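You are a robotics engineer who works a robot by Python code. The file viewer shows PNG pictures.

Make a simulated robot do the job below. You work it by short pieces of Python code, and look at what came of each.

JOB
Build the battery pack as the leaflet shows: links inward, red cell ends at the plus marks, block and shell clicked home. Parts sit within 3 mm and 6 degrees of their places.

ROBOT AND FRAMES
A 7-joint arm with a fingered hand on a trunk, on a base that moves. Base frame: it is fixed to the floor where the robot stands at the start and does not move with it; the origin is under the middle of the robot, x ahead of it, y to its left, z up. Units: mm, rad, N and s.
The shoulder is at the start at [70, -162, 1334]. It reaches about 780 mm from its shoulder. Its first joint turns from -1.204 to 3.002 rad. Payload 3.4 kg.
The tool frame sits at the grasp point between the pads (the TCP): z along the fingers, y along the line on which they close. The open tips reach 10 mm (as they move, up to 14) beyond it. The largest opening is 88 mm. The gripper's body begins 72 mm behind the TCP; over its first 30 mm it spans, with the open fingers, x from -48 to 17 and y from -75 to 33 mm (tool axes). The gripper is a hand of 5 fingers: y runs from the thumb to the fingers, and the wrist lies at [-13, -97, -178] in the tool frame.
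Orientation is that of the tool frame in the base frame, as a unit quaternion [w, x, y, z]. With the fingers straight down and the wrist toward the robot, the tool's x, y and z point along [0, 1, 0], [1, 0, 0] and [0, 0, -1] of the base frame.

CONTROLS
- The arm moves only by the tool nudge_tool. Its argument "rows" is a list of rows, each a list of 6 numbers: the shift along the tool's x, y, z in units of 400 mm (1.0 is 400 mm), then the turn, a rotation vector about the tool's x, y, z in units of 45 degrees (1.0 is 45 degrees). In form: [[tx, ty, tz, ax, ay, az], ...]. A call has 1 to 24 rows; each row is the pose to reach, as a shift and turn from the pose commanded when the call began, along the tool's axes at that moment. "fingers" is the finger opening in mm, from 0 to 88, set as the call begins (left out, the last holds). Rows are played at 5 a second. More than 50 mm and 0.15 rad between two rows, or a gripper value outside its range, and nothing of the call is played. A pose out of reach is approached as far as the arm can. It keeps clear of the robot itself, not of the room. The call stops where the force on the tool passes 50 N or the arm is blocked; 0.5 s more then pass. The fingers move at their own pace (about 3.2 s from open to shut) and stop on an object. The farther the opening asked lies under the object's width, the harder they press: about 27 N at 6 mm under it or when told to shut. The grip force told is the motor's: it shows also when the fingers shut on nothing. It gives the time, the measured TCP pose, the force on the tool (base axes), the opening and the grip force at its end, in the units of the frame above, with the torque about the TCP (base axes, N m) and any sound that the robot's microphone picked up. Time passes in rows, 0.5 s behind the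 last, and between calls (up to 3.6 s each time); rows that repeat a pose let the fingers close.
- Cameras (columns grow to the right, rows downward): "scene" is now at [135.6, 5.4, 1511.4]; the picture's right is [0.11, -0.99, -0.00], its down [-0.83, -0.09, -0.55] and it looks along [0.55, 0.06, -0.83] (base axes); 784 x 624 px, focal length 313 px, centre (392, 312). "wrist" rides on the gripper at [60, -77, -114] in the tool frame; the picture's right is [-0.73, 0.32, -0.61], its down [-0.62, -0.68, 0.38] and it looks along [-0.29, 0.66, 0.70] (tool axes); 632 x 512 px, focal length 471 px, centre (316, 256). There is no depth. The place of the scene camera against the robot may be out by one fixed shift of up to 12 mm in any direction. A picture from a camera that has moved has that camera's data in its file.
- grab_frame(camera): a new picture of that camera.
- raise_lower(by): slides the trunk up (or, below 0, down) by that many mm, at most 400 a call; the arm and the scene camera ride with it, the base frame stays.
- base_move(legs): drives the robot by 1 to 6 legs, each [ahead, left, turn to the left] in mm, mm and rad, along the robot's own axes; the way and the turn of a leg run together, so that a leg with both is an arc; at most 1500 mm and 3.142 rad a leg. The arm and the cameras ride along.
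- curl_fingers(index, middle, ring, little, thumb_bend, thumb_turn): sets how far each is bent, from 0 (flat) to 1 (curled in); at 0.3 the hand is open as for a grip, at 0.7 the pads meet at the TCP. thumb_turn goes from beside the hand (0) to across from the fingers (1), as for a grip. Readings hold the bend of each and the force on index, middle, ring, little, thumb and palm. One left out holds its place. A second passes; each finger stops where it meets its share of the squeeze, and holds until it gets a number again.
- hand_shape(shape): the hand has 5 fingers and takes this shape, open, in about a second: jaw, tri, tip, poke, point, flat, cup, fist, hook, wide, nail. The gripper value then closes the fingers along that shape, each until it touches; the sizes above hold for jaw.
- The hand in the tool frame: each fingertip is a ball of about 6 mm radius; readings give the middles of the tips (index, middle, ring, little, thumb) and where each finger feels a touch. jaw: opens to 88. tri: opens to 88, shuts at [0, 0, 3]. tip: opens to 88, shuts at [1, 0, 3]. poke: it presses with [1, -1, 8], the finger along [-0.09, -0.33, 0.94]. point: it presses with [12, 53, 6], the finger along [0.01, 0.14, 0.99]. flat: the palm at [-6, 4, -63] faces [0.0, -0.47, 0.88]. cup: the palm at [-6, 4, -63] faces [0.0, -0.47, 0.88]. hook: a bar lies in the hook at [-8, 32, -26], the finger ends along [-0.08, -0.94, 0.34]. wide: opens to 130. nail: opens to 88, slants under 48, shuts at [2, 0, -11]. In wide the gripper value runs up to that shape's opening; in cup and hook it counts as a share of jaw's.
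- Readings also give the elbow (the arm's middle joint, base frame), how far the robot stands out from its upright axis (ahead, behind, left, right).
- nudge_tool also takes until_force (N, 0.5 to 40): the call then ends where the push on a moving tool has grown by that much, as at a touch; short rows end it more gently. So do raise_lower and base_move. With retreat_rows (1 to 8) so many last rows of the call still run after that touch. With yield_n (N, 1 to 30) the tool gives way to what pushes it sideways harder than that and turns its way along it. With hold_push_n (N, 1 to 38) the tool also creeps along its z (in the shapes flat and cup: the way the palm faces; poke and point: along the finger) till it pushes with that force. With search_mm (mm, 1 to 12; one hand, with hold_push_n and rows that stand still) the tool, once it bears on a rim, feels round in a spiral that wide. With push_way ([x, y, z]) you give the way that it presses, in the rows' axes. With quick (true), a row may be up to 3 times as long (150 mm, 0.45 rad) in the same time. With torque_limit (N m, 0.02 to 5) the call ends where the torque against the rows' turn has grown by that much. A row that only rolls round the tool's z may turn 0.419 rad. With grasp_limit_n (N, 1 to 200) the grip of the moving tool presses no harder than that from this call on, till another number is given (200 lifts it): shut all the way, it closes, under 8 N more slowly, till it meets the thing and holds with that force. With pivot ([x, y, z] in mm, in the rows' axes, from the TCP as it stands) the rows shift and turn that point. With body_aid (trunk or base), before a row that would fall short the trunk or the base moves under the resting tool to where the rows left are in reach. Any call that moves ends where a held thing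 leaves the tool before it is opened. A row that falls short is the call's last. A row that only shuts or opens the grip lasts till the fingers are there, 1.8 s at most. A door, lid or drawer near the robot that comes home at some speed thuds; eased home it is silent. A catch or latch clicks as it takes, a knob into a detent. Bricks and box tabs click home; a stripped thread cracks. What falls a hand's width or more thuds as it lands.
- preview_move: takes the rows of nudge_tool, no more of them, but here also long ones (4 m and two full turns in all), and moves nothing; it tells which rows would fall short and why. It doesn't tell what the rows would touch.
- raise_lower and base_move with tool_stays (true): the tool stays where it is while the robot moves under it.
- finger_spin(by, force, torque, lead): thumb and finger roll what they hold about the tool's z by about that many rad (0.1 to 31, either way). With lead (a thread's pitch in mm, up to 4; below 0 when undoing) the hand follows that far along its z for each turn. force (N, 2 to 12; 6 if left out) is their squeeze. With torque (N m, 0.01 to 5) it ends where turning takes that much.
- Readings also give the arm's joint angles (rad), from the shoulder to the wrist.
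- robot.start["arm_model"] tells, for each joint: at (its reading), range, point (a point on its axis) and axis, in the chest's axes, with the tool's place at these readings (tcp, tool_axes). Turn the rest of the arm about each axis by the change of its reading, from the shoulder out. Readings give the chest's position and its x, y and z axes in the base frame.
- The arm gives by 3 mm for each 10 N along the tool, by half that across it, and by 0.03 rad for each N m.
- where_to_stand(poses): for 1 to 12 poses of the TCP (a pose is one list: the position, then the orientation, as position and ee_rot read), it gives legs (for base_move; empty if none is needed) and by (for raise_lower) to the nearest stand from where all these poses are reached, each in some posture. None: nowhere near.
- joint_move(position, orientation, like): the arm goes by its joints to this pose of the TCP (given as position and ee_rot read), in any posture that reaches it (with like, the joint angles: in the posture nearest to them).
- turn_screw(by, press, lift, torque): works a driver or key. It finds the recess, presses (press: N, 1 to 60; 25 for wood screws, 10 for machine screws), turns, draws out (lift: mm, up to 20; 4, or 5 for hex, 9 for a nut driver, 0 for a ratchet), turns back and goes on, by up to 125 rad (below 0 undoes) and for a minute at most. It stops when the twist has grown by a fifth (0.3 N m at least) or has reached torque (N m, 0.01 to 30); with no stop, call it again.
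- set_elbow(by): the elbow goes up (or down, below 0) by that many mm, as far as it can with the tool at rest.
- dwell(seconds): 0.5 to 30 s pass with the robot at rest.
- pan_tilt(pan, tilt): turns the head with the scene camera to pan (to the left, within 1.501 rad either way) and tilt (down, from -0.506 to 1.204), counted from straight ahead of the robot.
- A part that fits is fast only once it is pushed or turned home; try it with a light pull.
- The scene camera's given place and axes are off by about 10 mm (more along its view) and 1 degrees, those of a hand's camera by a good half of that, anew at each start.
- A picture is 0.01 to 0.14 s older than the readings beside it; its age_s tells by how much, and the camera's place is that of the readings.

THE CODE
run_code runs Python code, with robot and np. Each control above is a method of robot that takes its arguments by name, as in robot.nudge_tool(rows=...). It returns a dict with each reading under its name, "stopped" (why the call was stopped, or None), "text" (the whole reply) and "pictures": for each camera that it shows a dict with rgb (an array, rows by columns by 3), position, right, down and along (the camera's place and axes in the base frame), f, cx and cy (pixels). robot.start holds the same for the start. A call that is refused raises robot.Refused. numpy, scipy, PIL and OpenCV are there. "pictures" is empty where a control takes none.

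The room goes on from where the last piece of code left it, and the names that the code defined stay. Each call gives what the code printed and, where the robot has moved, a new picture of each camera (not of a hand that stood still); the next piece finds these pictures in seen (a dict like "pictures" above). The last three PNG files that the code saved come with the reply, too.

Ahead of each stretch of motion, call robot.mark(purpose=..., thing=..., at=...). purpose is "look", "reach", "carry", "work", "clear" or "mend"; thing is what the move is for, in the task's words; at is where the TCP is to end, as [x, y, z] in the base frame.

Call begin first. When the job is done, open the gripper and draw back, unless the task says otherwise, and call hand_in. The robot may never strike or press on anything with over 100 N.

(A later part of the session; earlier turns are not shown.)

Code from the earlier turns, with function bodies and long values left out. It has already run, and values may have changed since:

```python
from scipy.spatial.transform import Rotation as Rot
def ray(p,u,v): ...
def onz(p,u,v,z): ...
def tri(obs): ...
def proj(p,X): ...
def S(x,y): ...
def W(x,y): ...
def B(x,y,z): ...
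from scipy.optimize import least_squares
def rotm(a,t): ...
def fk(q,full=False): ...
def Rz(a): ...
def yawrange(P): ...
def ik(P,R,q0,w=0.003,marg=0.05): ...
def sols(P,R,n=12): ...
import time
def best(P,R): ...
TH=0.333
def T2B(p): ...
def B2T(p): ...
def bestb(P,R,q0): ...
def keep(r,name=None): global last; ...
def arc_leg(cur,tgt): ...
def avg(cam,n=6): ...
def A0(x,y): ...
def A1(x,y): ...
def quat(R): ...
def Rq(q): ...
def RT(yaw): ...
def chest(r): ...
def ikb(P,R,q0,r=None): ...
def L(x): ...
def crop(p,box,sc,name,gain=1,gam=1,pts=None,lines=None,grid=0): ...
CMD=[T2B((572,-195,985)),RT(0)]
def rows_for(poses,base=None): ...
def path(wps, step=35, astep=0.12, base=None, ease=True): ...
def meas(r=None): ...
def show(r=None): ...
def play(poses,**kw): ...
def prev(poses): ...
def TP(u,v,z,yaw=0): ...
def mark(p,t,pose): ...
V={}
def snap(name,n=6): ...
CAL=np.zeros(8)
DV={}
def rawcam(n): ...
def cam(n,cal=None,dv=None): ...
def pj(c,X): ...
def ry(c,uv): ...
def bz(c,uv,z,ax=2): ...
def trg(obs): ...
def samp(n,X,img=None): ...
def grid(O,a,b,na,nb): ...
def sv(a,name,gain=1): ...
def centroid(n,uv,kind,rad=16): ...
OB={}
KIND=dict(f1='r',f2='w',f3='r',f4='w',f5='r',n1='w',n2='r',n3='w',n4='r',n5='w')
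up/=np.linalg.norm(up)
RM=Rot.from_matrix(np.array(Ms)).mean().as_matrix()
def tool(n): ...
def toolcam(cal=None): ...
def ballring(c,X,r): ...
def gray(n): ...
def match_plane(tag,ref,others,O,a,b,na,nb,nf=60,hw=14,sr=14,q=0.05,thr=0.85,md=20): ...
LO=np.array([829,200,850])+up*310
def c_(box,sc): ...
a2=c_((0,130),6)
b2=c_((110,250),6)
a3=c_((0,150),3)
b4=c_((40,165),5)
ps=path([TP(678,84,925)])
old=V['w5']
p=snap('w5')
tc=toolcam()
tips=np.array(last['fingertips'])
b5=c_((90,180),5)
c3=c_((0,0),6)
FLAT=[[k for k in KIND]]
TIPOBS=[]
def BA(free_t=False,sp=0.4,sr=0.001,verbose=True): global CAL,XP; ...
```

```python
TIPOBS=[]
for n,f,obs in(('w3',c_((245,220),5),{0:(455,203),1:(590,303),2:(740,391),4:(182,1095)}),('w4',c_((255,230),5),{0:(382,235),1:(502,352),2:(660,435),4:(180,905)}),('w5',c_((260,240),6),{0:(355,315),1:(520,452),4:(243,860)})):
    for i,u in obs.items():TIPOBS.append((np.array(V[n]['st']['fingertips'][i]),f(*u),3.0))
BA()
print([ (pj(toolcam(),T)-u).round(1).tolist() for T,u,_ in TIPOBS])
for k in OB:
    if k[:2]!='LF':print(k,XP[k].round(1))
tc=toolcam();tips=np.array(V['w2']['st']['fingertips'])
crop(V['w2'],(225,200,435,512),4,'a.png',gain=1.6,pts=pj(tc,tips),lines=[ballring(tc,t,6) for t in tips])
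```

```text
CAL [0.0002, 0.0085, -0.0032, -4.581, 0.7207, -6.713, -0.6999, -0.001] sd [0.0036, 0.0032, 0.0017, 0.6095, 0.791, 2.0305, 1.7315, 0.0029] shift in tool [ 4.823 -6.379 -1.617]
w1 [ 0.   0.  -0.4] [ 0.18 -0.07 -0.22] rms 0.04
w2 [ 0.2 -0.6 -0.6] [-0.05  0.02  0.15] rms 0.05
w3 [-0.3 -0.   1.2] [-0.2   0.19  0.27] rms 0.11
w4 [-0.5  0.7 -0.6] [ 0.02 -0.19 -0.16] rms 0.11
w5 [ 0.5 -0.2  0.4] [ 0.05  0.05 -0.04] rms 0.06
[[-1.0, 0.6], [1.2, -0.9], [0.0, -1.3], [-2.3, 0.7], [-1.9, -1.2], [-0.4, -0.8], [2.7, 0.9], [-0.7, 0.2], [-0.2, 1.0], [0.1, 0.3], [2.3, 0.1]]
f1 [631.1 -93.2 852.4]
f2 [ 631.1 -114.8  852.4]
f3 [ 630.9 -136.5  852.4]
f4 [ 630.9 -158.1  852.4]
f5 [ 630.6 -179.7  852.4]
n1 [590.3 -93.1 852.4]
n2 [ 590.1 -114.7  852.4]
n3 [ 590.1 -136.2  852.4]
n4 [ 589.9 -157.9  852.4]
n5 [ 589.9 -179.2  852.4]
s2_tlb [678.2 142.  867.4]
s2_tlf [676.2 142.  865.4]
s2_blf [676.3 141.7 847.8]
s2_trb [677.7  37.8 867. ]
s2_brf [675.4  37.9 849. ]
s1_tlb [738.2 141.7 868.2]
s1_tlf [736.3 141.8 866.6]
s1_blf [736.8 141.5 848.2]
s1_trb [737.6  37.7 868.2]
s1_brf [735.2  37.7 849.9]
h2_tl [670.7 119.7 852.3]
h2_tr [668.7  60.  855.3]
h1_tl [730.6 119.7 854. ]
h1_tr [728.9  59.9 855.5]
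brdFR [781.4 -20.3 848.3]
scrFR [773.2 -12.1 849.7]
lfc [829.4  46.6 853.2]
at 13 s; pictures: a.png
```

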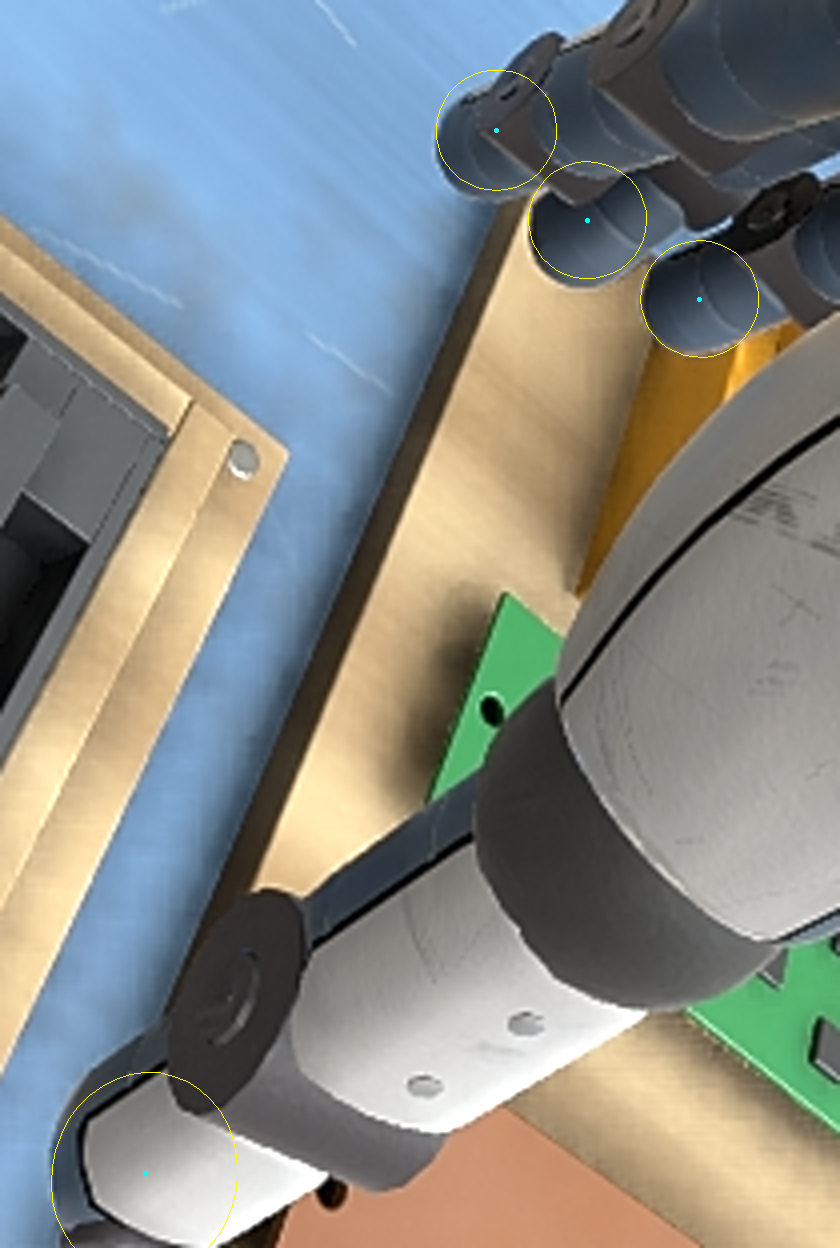

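```python
def line(a,b,step):
    n=max(1,int(np.ceil(np.linalg.norm(b[0]-a[0])/step)));rv=Rot.from_matrix(b[1]@a[1].T).as_rotvec()
    return [(a[0]+(b[0]-a[0])*(i+1)/n,Rot.from_rotvec(rv*(i+1)/n).as_matrix()@a[1]) for i in range(n)]
g=TP(678,88.5,858,-0.3)
mark('reach','link strip',g)
play(path([TP(678,88.5,890,-0.3),TP(678,88.5,867,-0.3)],step=20))
```

```text
t 13.7 stopped None | TCP [678.1  87.  866.9] cmd [678.   88.5 867. ] yaw -0.5 z [-0.003 -0.002 -1.   ] | F [-0.5 -0.5 -0.5] M [ 0.03 -0.    0.01] | w 21.1 0.1 [0.1, 0.0, 0.0, 0.1, 0.0, 0.1]
  q [1.164, 0.374, -2.122, 1.689, 0.29, -1.129, 1.976] tips [[7.2, 16.7, 3.5], [-7.4, 16.4, 2.8], [-20.8, -5.5, -46.4], [-31.3, -6.8, -52.4], [-0.6, -18.8, 2.5]] chest [ 227.2  119.8 1333.7]
   joints allow a turn about the tool's z of [2.094, -2.793]
at 14 s; pictures: scene, wrist
```

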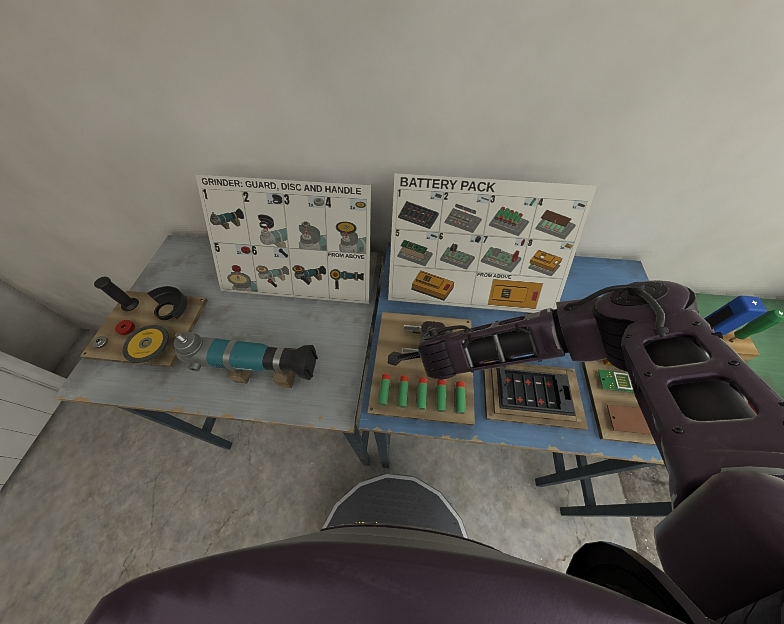

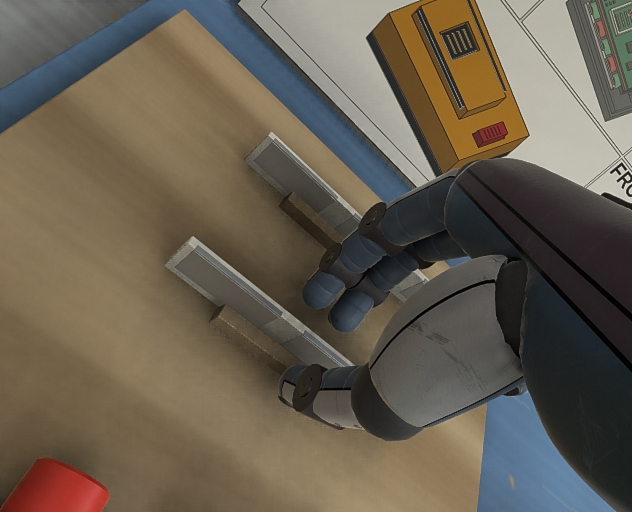

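```python
p=snap('w6')
r=play(line(CMD,TP(678,88.5,852,-0.3),1.25),until_force=2.0)
print(r['text'])
crop(p,(150,120,450,440),4,'a.png',gain=1.2)
```

```text
t 15.4 stopped stopped in row 6: the force on the tool changed by as much as was asked; the commanded pose now lies on the row's line, as far along as the tool got | TCP [678.7  88.4 862.7] cmd [678.7  88.4 862.7] yaw -0.5 z [-0.002 -0.001 -1.   ] | F [ 0.5 -0.6  1.5] M [0.02 0.06 0.01] | w 21.6 0.0 [0.1, 0.1, 0.0, 0.0, 1.8, 0.0]
  q [1.152, 0.37, -2.119, 1.674, 0.283, -1.122, 1.976] tips [[7.2, 16.7, 3.5], [-7.4, 16.4, 2.8], [-20.8, -5.5, -46.4], [-31.3, -6.8, -52.4], [0.3, -17.7, 3.3]] chest [ 226.8  119.6 1333.6]
   touch [None, None, None, None, [2.1, -19.3, 8.2]]
   joints allow a turn about the tool's z of [2.094, -2.793]
   stopped in row 6 the force on the tool changed by as much as was asked; the commanded pose now lies on the row's line, as far along as the tool got
clock: 15.4
position: [612.5, 305.4, 862.7]
ee_rot: [0.0, 0.584, 0.812, -0.001]
ft_force: [0.7, -0.4, 1.5]
moment: [0.0, 0.06, 0.01]
grip_width: 21.6
finger_force: 0.0
shape: tri
bend: [0.6, 0.61, 0.95, 0.96, 0.6, 1.0]
finger forces: [0.1, 0.1, 0.0, 0.0, 1.8, 0.0]
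fingertips: [[7.2, 16.7, 3.5], [-7.4, 16.4, 2.8], [-20.8, -5.5, -46.4], [-31.3, -6.8, -52.4], [0.3, -17.7, 3.3]]
touch: [-, -, -, -, [2.1, -19.3, 8.2]]
joint angles: [1.152, 0.37, -2.119, 1.674, 0.283, -1.122, 1.976]
elbow: [573.0, 58.9, 1199.7]
joints allow a turn about the tool's z of: [2.094, -2.793]
trunk travel left (down, up): [-819.0, 121.0]
robot x, y, heading: [171.9, 185.2, 0.331]
stands out: [500.0, 261.0, 261.0, 323.0]
chest position: [175.2, 187.2, 1333.6]
chest axes: [[0.9459, 0.3244, -0.0005], [-0.3244, 0.9459, 0.0011], [0.0008, -0.0009, 1.0]]
head pan, tilt: [0.105, 0.984]
stopped in row 6: the force on the tool changed by as much as was asked; the commanded pose now lies on the row's line, as far along as the tool got
at 15 s; pictures: scene, wrist, a.png
```

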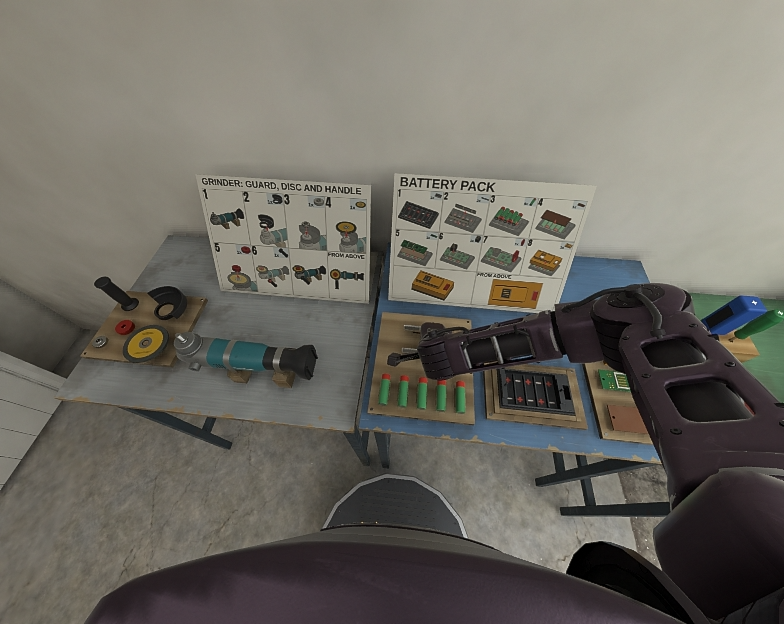

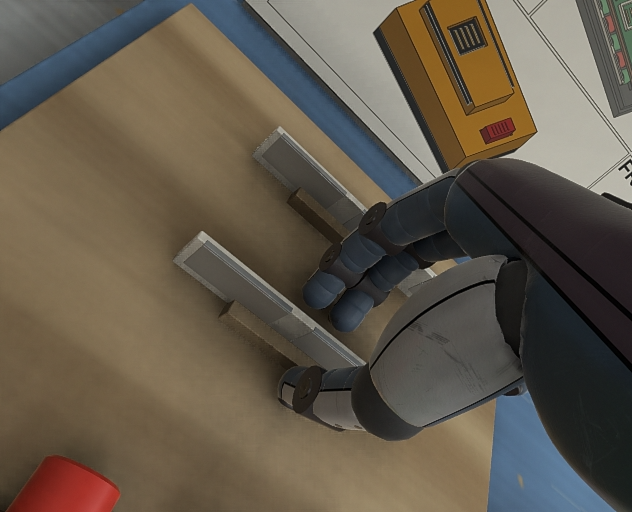

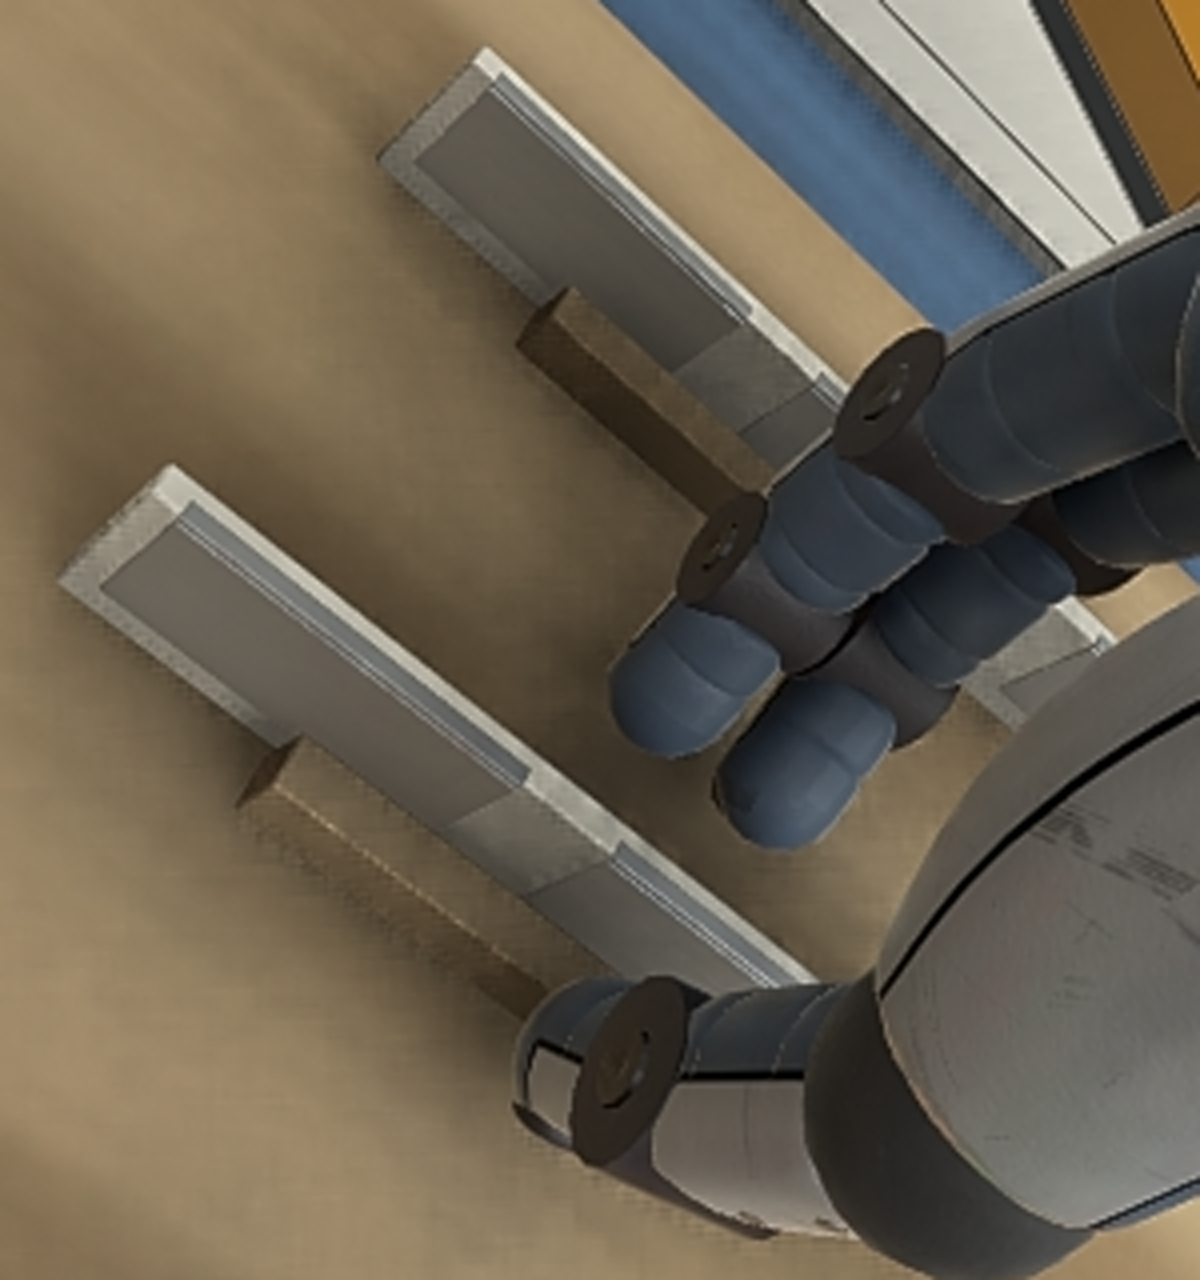

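```python
p=snap('w7')
g=TP(677.3,89.5,871,-0.1)
mark('reach','link strip',g)
play([g,g])
r=play([g]*7,fingers=0,grasp_limit_n=10)
```

```text
t 16.1 stopped None | TCP [675.8  90.4 871.8] cmd [677.3  89.5 871. ] yaw 0.0 z [-0.002  0.003 -1.   ] | F [0.8 0.1 0. ] M [ 0.03 -0.01  0.02] | w 21.5 0.0 [0.0, 0.0, 0.1, 0.0, 0.1, 0.0]
  q [1.169, 0.382, -2.114, 1.714, 0.291, -1.141, 1.965] tips [[7.2, 16.7, 3.5], [-7.4, 16.4, 2.8], [-20.8, -5.5, -46.4], [-31.3, -6.8, -52.4], [0.3, -17.7, 3.3]] chest [ 227.1  119.6 1333.6]
   joints allow a turn about the tool's z of [1.92, -2.967]
t 18.4 stopped None | TCP [676.1  90.5 871.6] cmd [677.3  89.5 871. ] yaw 0.0 z [-0.002  0.003 -1.   ] | F [-0.3  0.2  0.8] M [-0.01 -0.01 -0.04] | w 0.0 9.5 [7.9, 4.3, 0.1, 0.0, 11.7, 0.0]
  q [1.169, 0.38, -2.114, 1.712, 0.291, -1.141, 1.965] tips [[7.5, 2.6, 3.5], [-8.5, 3.9, 2.8], [-20.4, -5.9, -52.0], [-30.2, -6.5, -57.8], [-0.2, -7.7, 2.9]] chest [ 227.2  119.6 1333.6]
   mean force [0.27, 0.05, 0.24]
   touch [[7.5, -0.3, 3.8], [-7.6, -0.1, 3.6], None, None, [-0.7, -3.0, 3.1]]
   joints allow a turn about the tool's z of [1.92, -2.967]
at 18 s; pictures: scene, wrist
```

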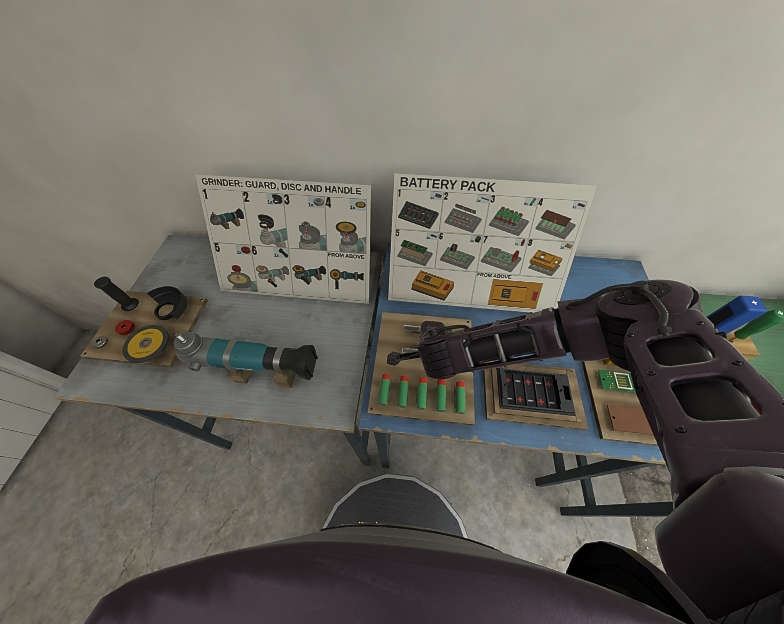

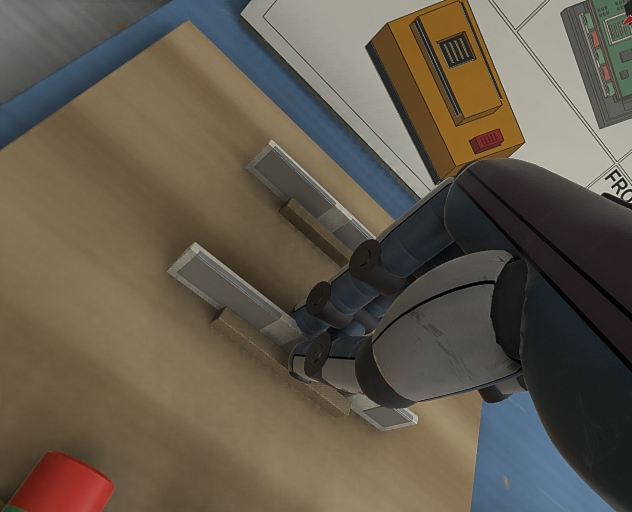

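```python
p=snap('w8');crop(p,(150,220,430,450),5,'a.png',gain=1.3)
g=TP(638,-135,905,-0.2)
ps=path([TP(676.5,90,890,0),TP(670,55,920,0),TP(645,-100,922,-0.2),g],step=28)
ps=[TP(677.3,89.5,875,0)]+ps
prev(ps)
mark('carry','link strip',g);r=play(ps)
```

```text
every row is in reach
fingertips at the last pose, as now bent (base frame): [[648.0, 89.0, 900.0], [654.0, 75.0, 901.0], [648.0, 59.0, 957.0], [652.0, 50.0, 962.0], [640.0, 78.0, 901.0]]
t 21.4 stopped None | TCP [ 638.2 -133.9  902.4] cmd [ 638. -135.  905.] yaw 0.1 z [-0.002  0.003 -1.   ] | F [-0.2  0.8  0.5] M [ 0.01 -0.01 -0.04] | w 0.0 9.7 [6.7, 4.8, 0.0, 0.0, 11.5, 0.0]
  q [1.204, 1.101, -2.124, 1.96, 0.077, -0.782, 1.754] tips [[7.5, 2.6, 3.5], [-8.5, 3.9, 2.8], [-21.3, -4.8, -54.8], [-31.0, -3.9, -58.8], [-0.2, -7.7, 2.9]] chest [ 226.8  118.3 1334. ]
   touch [[7.1, -0.9, 2.8], [-8.2, 0.6, 3.4], None, None, [0.4, -4.4, 3.6]]
   joints allow a turn about the tool's z of [1.571, -5.76]
at 21 s; pictures: scene, wrist, a.png
```

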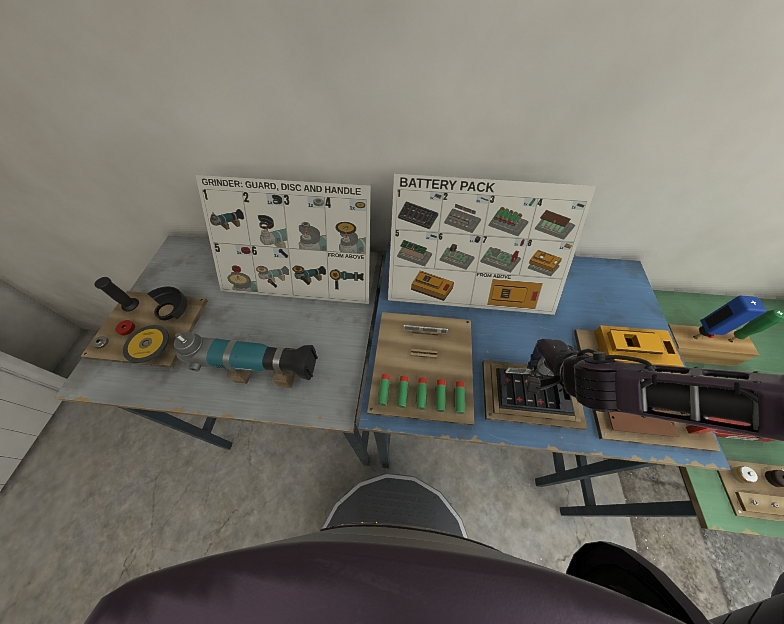

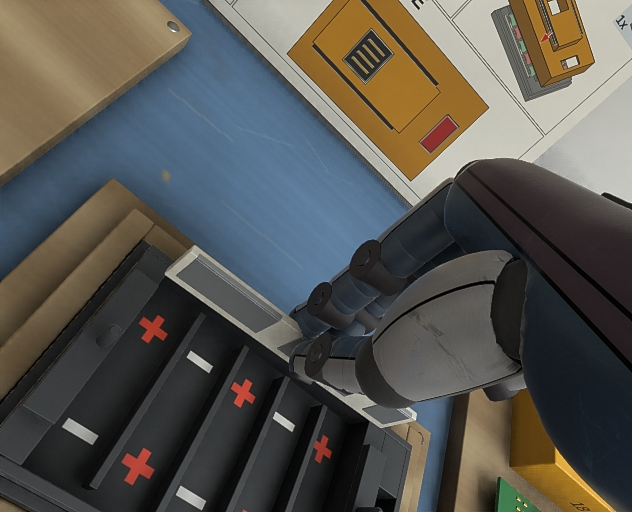

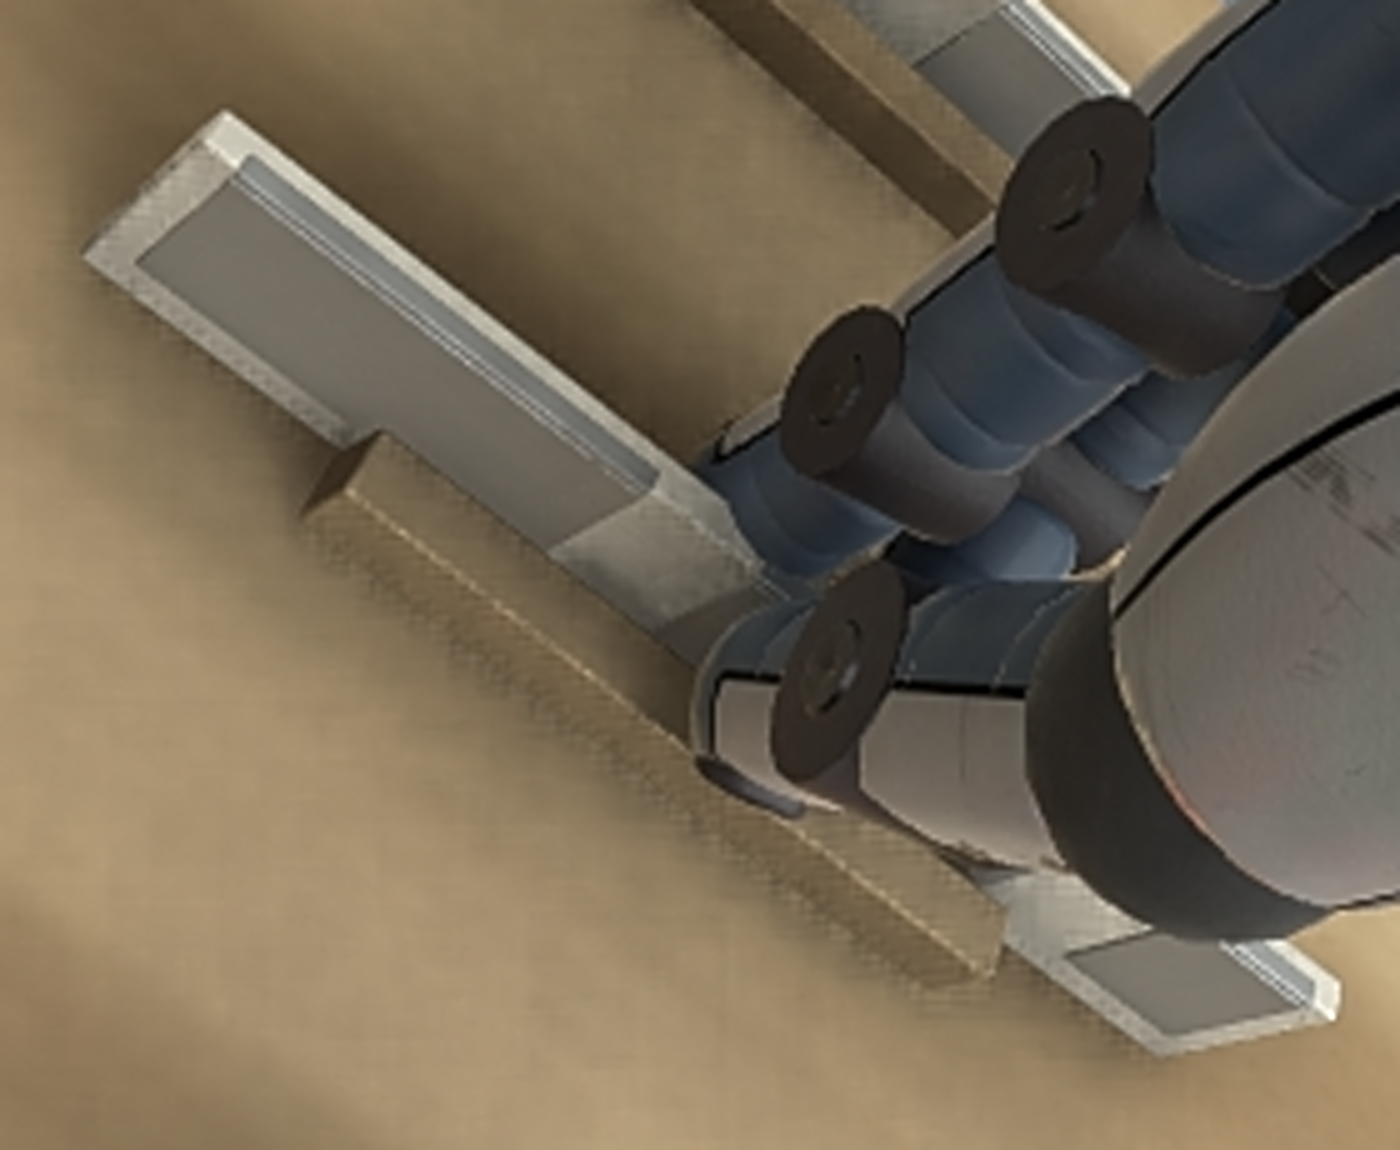

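```python
p=snap('w9',10)
def add_marks(n,keys,rad=None):
    for k in keys:
        uv=pj(n,XP[k]);d=np.linalg.norm(XP[k]-cam(n)[0])
        OB[k][n]=centroid(n,uv,KIND[k],rad or int(470*8.5/d));print(k,(OB[k][n]-uv).round(1),end=' ')
    print()
add_marks('w9',['f1','f2','f3','f4','f5','n1','n2','n3'])
a6=c_((150,120),4)
OB['s2_tlb']['w6']=a6(172,463);OB['s2_blf']['w6']=a6(57,582);OB['s1_tlb']['w6']=a6(487,45);OB['s1_blf']['w6']=a6(376,160);OB['h2_tl']['w6']=a6(274,781);OB['h1_tl']['w6']=a6(548,317)
OB['scrFR']['w9']=np.array([173.2,26.5])
print(match_plane('LFc','w9',['w2','w3','w1'],LO+[-6,5,2],(0,-0.5,0),-up*0.5,900,640,nf=15),match_plane('LFd','w6',['w4','w5','w8'],LO+[-6,5,2],(0,-0.5,0),-up*0.5,900,640,nf=12))
del OB['scrFR']['w9']
EXTRA=[lambda cal,X:(RM@cal[3:6]-np.array([6,-8.9,-6.8]))/np.array([2,1.,1.])]
def BA(sp=0.4,sr=0.001,verbose=True):
    global CAL,XP
    names=sorted({n for o in OB.values() for n in o});keys=list(OB)
    X0=np.array([trg(OB[k])[0] for k in keys])
    idx={n:([i for i,k in enumerate(keys) if n in OB[k]]) for n in names}
    uv={n:np.array([OB[keys[i]][n] for i in idx[n]]) for n in names}
    wt={n:np.array([1/0.15 if keys[i] in KIND else 1/0.25 if keys[i][:2]=='LF' else 1/0.4 for i in idx[n]])[:,None] for n in names}
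    fl=[[keys.index(k) for k in g] for g in FLAT]
    nv=len(names)
    def f(x):
        cal=x[:8];dv=x[8:8+6*nv].reshape(nv,6);X=x[8+6*nv:].reshape(-1,3)
        r=[((pj(cam(n,cal,dv[j]),X[idx[n]])-uv[n])*wt[n]).ravel() for j,n in enumerate(names)]
        r+=[(X[g,2]-X[g,2].mean())/0.05 for g in fl]
        r+=[(dv[:,:3]/sr).ravel(),(dv[:,3:]/sp).ravel(),cal/np.array([.01,.01,.01,5,5,10,2,0.01])]
        r+=[np.atleast_1d(e(cal,X)) for e in EXTRA]
        return np.concatenate(r)
    x0=np.r_[CAL,np.concatenate([DV.get(n,np.zeros(6)) for n in names]),X0.ravel()]
    o=least_squares(f,x0,loss='soft_l1',f_scale=2,x_scale='jac',max_nfev=15)
    CAL=o.x[:8]
    for j,n in enumerate(names):DV[n]=o.x[8+6*j:14+6*j]
    XP=dict(zip(keys,o.x[8+6*nv:].reshape(-1,3)))
    sd=np.sqrt(np.diag(np.linalg.inv(o.jac.T@o.jac)))
    print('CAL',CAL.round(4).tolist(),'sd',sd[:8].round(4).tolist(),'shift in tool',RM@CAL[3:6])
    if verbose:
        for n in names:print(n,(DV[n][:3]*1000).round(1),DV[n][3:].round(2),'rms',np.sqrt(np.mean((pj(n,np.array([XP[keys[i]] for i in idx[n]]))-uv[n])**2)).round(2))
_rc={}
def rawcam(n):
    p=V[n];key=(n,id(p))
    if key not in _rc:_rc[key]=(B2T(p['position']),Rz(-TH)@Rot.from_matrix(np.array([p['right'],p['down'],p['along']]).T).as_matrix(),p)
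    return _rc[key][:2]
t=time.time();BA();print(time.time()-t)
for k in OB:
    if k[:2]!='LF':print(k,XP[k].round(1))
crop(p,(150,220,430,470),5,'a.png',gain=1.6,gam=0.8)
crop(p,(0,230,250,512),4,'b.png',gain=2.8)
```

```text
f1 [0.1 2.7] f2 [0.3 2.7] f3 [0.4 2.8] f4 [0.7 2.8] f5 [1.5 3.3] n1 [-0.7  3.4] n2 [-0.4  3.6] n3 [-0.1  3.5] 
15 7
CAL [0.0002, 0.0084, -0.0036, -4.5763, 0.6732, -6.8902, -0.7105, 0.0003] sd [0.0029, 0.0022, 0.0014, 2.7081, 2.2121, 3.0664, 1.4632, 0.002] shift in tool [ 4.901 -6.462 -1.761]
w1 [ 0.1  0.1 -0.3] [ 0.25 -0.   -0.34] rms 0.04
w2 [ 0.1 -0.8 -1.4] [-0.34  0.21  0.42] rms 0.07
w3 [-0.7 -0.2  0.8] [-0.51  0.06  0.44] rms 0.1
w4 [-0.9  1.  -1.2] [-0.   -0.33 -0.23] rms 0.11
w5 [0.1 0.1 0.3] [-0.   -0.3  -0.13] rms 0.08
w6 [ 0.1 -1.3  1.2] [0.46 1.04 0.45] rms 0.11
w8 [0.3 0.4 0.4] [-0.37  0.47 -0.2 ] rms 0.07
w9 [1.  0.8 1.1] [ 0.69 -0.09 -0.13] rms 0.07
1.3312196731567383
f1 [630.1 -93.3 853.8]
f2 [ 630.1 -114.8  853.8]
f3 [ 629.9 -136.3  853.8]
f4 [ 629.9 -157.8  853.8]
f5 [ 629.7 -179.5  853.8]
n1 [589.5 -93.1 853.8]
n2 [ 589.4 -114.7  853.8]
n3 [ 589.4 -136.1  853.7]
n4 [ 589.2 -157.7  853.8]
n5 [ 589.1 -178.9  853.8]
s2_tlb [677.6 141.7 868.2]
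s2_tlf [675.9 141.7 865.7]
s2_blf [675.7 141.4 848.6]
s2_trb [677.4  37.5 867.2]
s2_brf [675.1  37.7 849.2]
s1_tlb [738.4 141.3 867.7]
s1_tlf [736.  141.5 866.6]
s1_blf [736.1 141.3 849. ]
s1_trb [737.3  37.5 868.3]
s1_brf [734.9  37.4 850.1]
h2_tl [669.6 119.5 854.5]
h2_tr [668.4  59.8 855.6]
h1_tl [730.  119.4 854.4]
h1_tr [728.6  59.6 855.6]
brdFR [781.1 -20.5 848.5]
scrFR [772.6 -12.2 850.2]
lfc [829.   46.3 853.4]
at 21 s; pictures: a.png, b.png
```

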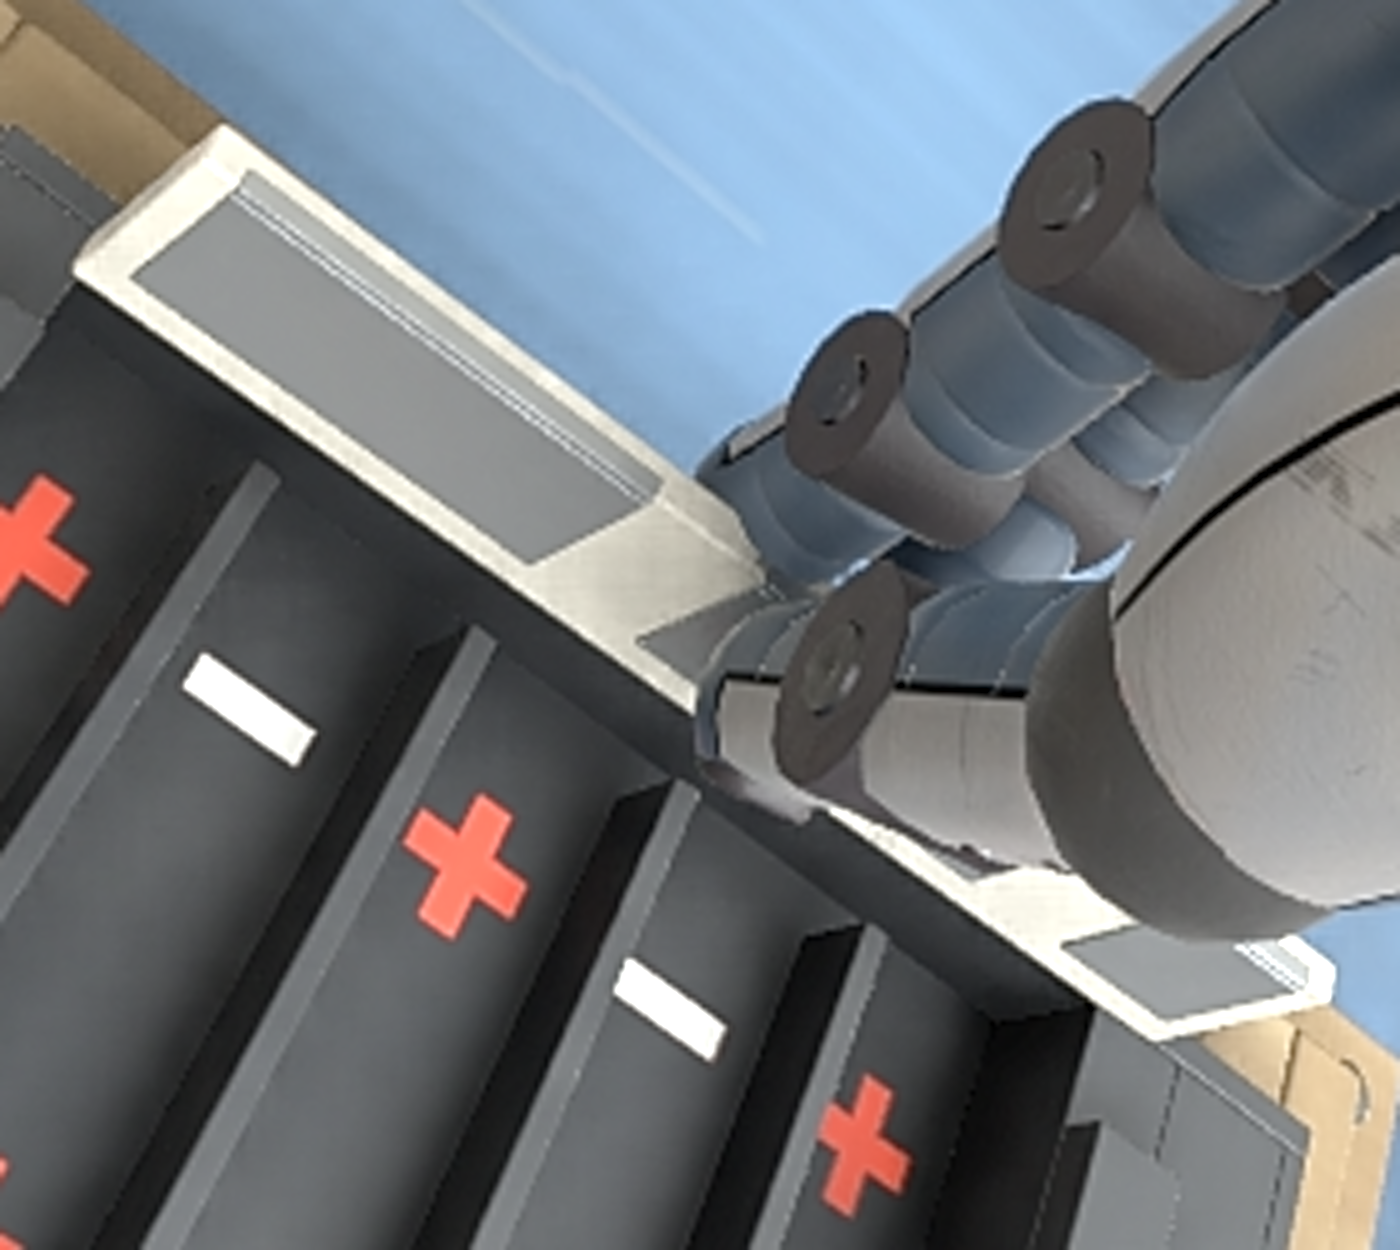

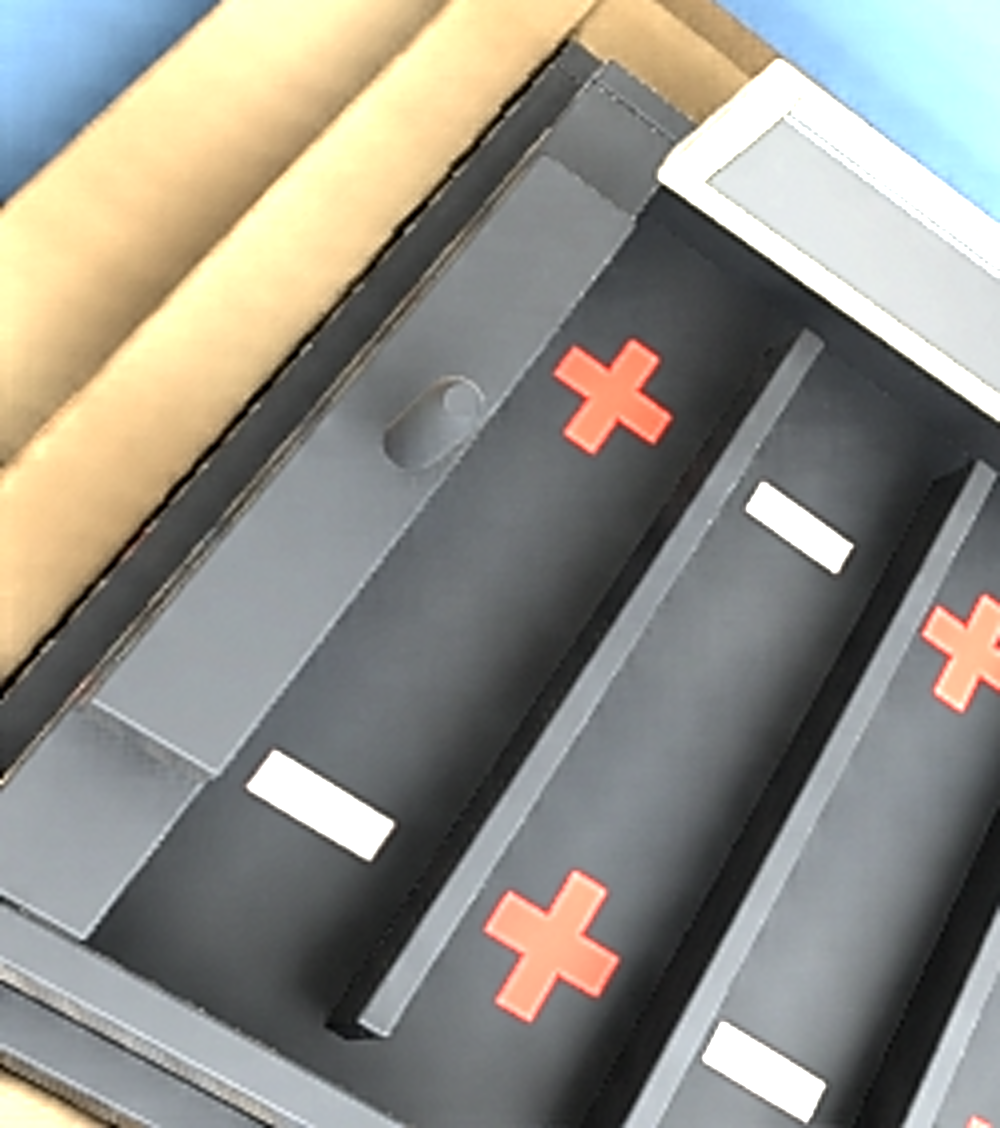

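```python
import inspect
_ls=least_squares
class GN: pass
def gn(f,x0,it=8,c=2.0):
    x=np.array(x0,float)
    for k in range(it):
        r=f(x);J=np.empty((len(r),len(x)))
        for i in range(len(x)):
            d=np.zeros(len(x));d[i]=1e-5;J[:,i]=(f(x+d)-r)/1e-5
        w=(1+(r/c)**2)**-0.5 if k>0 else np.ones(len(r))
        dx=np.linalg.lstsq(J*w[:,None],-r*w,rcond=None)[0];x+=dx
        if k>1 and np.abs(dx).max()<1e-3:break
    o=GN();o.x=x;o.jac=J*w[:,None];o.fun=f(x);o.sd=np.sqrt(np.abs(np.diag(np.linalg.pinv(o.jac.T@o.jac))));return o
def runBA(**k):
    global least_squares
    least_squares=lambda f,x0,**kw:gn(f,x0)
    try:BA(sp=0.5,**k)
    finally:least_squares=_ls
runBA()
for k in('f1','f5','n1','n5','s2_tlb','s2_blf','s2_trb','s2_brf','s1_tlb','s1_trb','brdFR'):print(k,XP[k].round(1))
from scipy.ndimage import map_coordinates
def find_edges(n,c,segs,sr=3,mask=None,minstr=2.0,dens=3.0,chan=None):
    # segs: list of (A,B) in the frame of camera c -> list of (seg index, uv)
    img=np.asarray(V[n]['rgb'],float);img=np.log(img+15)*100;out=[]
    for i,sg in enumerate(segs):
        a,b=pj(c,np.array(sg[:2],float));ln=np.linalg.norm(b-a)
        if ln<4:continue
        t=(b-a)/ln;nr=np.array([-t[1],t[0]]);ks=np.arange(-sr-1,sr+1.01,0.25)
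        for d in np.arange(2,ln-1.5,dens):
            q=a+t*d
            if not(6<q[0]<626 and 6<q[1]<506):continue
            if mask is not None and mask[int(q[1]),int(q[0])]<0.5:continue
            P=q+ks[:,None,None]*nr+np.arange(-1.5,1.6,1)[None,:,None]*t
            pr=np.stack([map_coordinates(img[...,ch],[P[...,1]-0.5,P[...,0]-0.5],order=1).mean(1) for ch in range(3)],1)
            gr=pr[4:]-pr[:-4];g=np.linalg.norm(gr,axis=1)/np.sqrt(3)
            if len(sg)>2: g=g*(gr.mean(1)*np.sign((pj(c,np.array(sg[0],float)+np.array(sg[2])*0.5)-a)@nr)>0)
            g=np.convolve(g,[.25,.5,.25],'same');kk=ks[2:-2];j=g.argmax()
            if j<2 or j>len(g)-3 or g[j]<minstr:continue
            w=np.clip(g[j-2:j+3]-0.6*g[j],0,None)
            out.append((i,q+nr*(w@kk[j-2:j+3])/w.sum()))
    return out
def edge_res(c,segs,E):
    if not E:return np.zeros(0)
    ab=pj(c,np.array([sg[:2] for sg in segs],float));ii=np.array([e[0] for e in E]);q=np.array([e[1] for e in E])
    t=ab[:,1]-ab[:,0];t/=np.linalg.norm(t,axis=1)[:,None]
    d=q-ab[ii,0];return -t[ii,1]*d[:,0]+t[ii,0]*d[:,1]
def relcam(c,pose):
    # camera c expressed in an object's frame; pose = (x,y,z,rotvec)
    R=Rot.from_rotvec(pose[3:6]).as_matrix();return (R.T@(c[0]-pose[:3]),R.T@c[1])+tuple(c[2:])
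b9=c_((150,220),5);c9=c_((0,230),4)
for n,o in dict(FRtop=dict(w2=b2(732,206),w3=a3(902,695),w9=b9(1093,1008)),FRfloor=dict(w2=b2(670,243),w3=a3(866,703),w9=b9(992,1024)),r1f=dict(w2=a2(636,407),w3=a3(578,486),w9=c9(815,336)),r1n=dict(w2=a2(105,920),w3=a3(391,773),w9=c9(372,1027)),r4f=dict(w2=b2(533,125),w3=a3(814,664),w9=b9(876,931)),NLtop=dict(w3=a3(285,724),w9=c9(85,938)),pinL=dict(w2=a2(186,335),w3=a3(431,515),w9=c9(461,403)),platLN=dict(w3=a3(335,662),w9=c9(219,776)),platLN2=dict(w3=a3(287,630),w9=c9(94,700)),platLF2=dict(w2=a2(326,170),w3=a3(459,403),w9=c9(547,153)),platRF=dict(w2=b2(716,274),w3=a3(899,733),w9=b9(1102,1121)),outFL=dict(w2=a2(414,108),w3=a3(485,361),w9=c9(609,60)),outFR=dict(w2=b2(941,354),w9=b9(1310,1132))).items():
    print(n,*trg(o))
```

```text
CAL [-0.0048, 0.0061, -0.0036, -2.767, -0.0535, -12.1432, 0.1074, 0.0003] sd [0.003, 0.0024, 0.0015, 1.521, 1.3974, 1.1052, 1.483, 0.002] shift in tool [ 5.564 -8.831 -6.795]
w1 [ 0.1  0.2 -0.2] [ 0.35  0.04 -0.72] rms 0.03
w2 [-0.  -0.9 -0.8] [-0.54  0.12  0.76] rms 0.05
w3 [-0.8 -0.2  0.5] [-0.4   0.2   0.67] rms 0.1
w4 [-0.8  0.5 -1.6] [ 0.23 -0.56 -0.14] rms 0.11
w5 [0.4 0.1 0.2] [ 0.1  -0.76 -0.19] rms 0.08
w6 [-0.2 -0.7  0.8] [0.29 0.72 0.44] rms 0.11
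w8 [ 0.2  0.4 -0.1] [-0.68  0.21 -0.3 ] rms 0.05
w9 [1.  0.5 0.7] [ 0.39 -0.12 -0.26] rms 0.07
f1 [626.9 -93.  857.7]
f5 [ 626.3 -179.3  857.7]
n1 [586.3 -92.7 857.7]
n5 [ 585.7 -178.8  857.7]
s2_tlb [674.7 141.7 872.3]
s2_blf [672.9 141.3 852.5]
s2_trb [674.2  37.6 871.7]
s2_brf [671.7  37.8 853.7]
s1_tlb [735.5 141.2 871.7]
s1_trb [733.9  37.4 872.5]
brdFR [777.5 -20.7 852.5]
FRtop [ 642.737 -188.774  870.916] [0.3, 0.1, 0.5]
FRfloor [ 642.949 -188.279  858.054] [0.6, 0.6, 0.8]
r1f [ 639.329 -103.886  866.303] [0.2, 0.5, 0.6]
r1n [ 574.02  -103.613  865.801] [0.2, 0.3, 0.7]
r4f [ 638.812 -168.487  866.203] [0.5, 0.4, 0.3]
NLtop [570.032 -83.31  870.854] [0.0, 0.0]
pinL [606.237 -80.226 887.752] [0.7, 0.3, 0.8]
platLN [581.004 -83.414 875.747] [0.1, 0.2]
platLN2 [581.239 -74.018 875.285] [0.1, 0.2]
platLF2 [633.591 -74.131 874.763] [0.1, 0.3, 0.7]
platRF [ 632.966 -189.938  874.339] [0.6, 0.5, 1.0]
outFL [647.051 -73.529 870.386] [0.3, 0.4, 0.1]
outFR [ 645.848 -216.512  869.884] [0.8, 1.0]
at 21 s; pictures: none, as the robot has not moved
```

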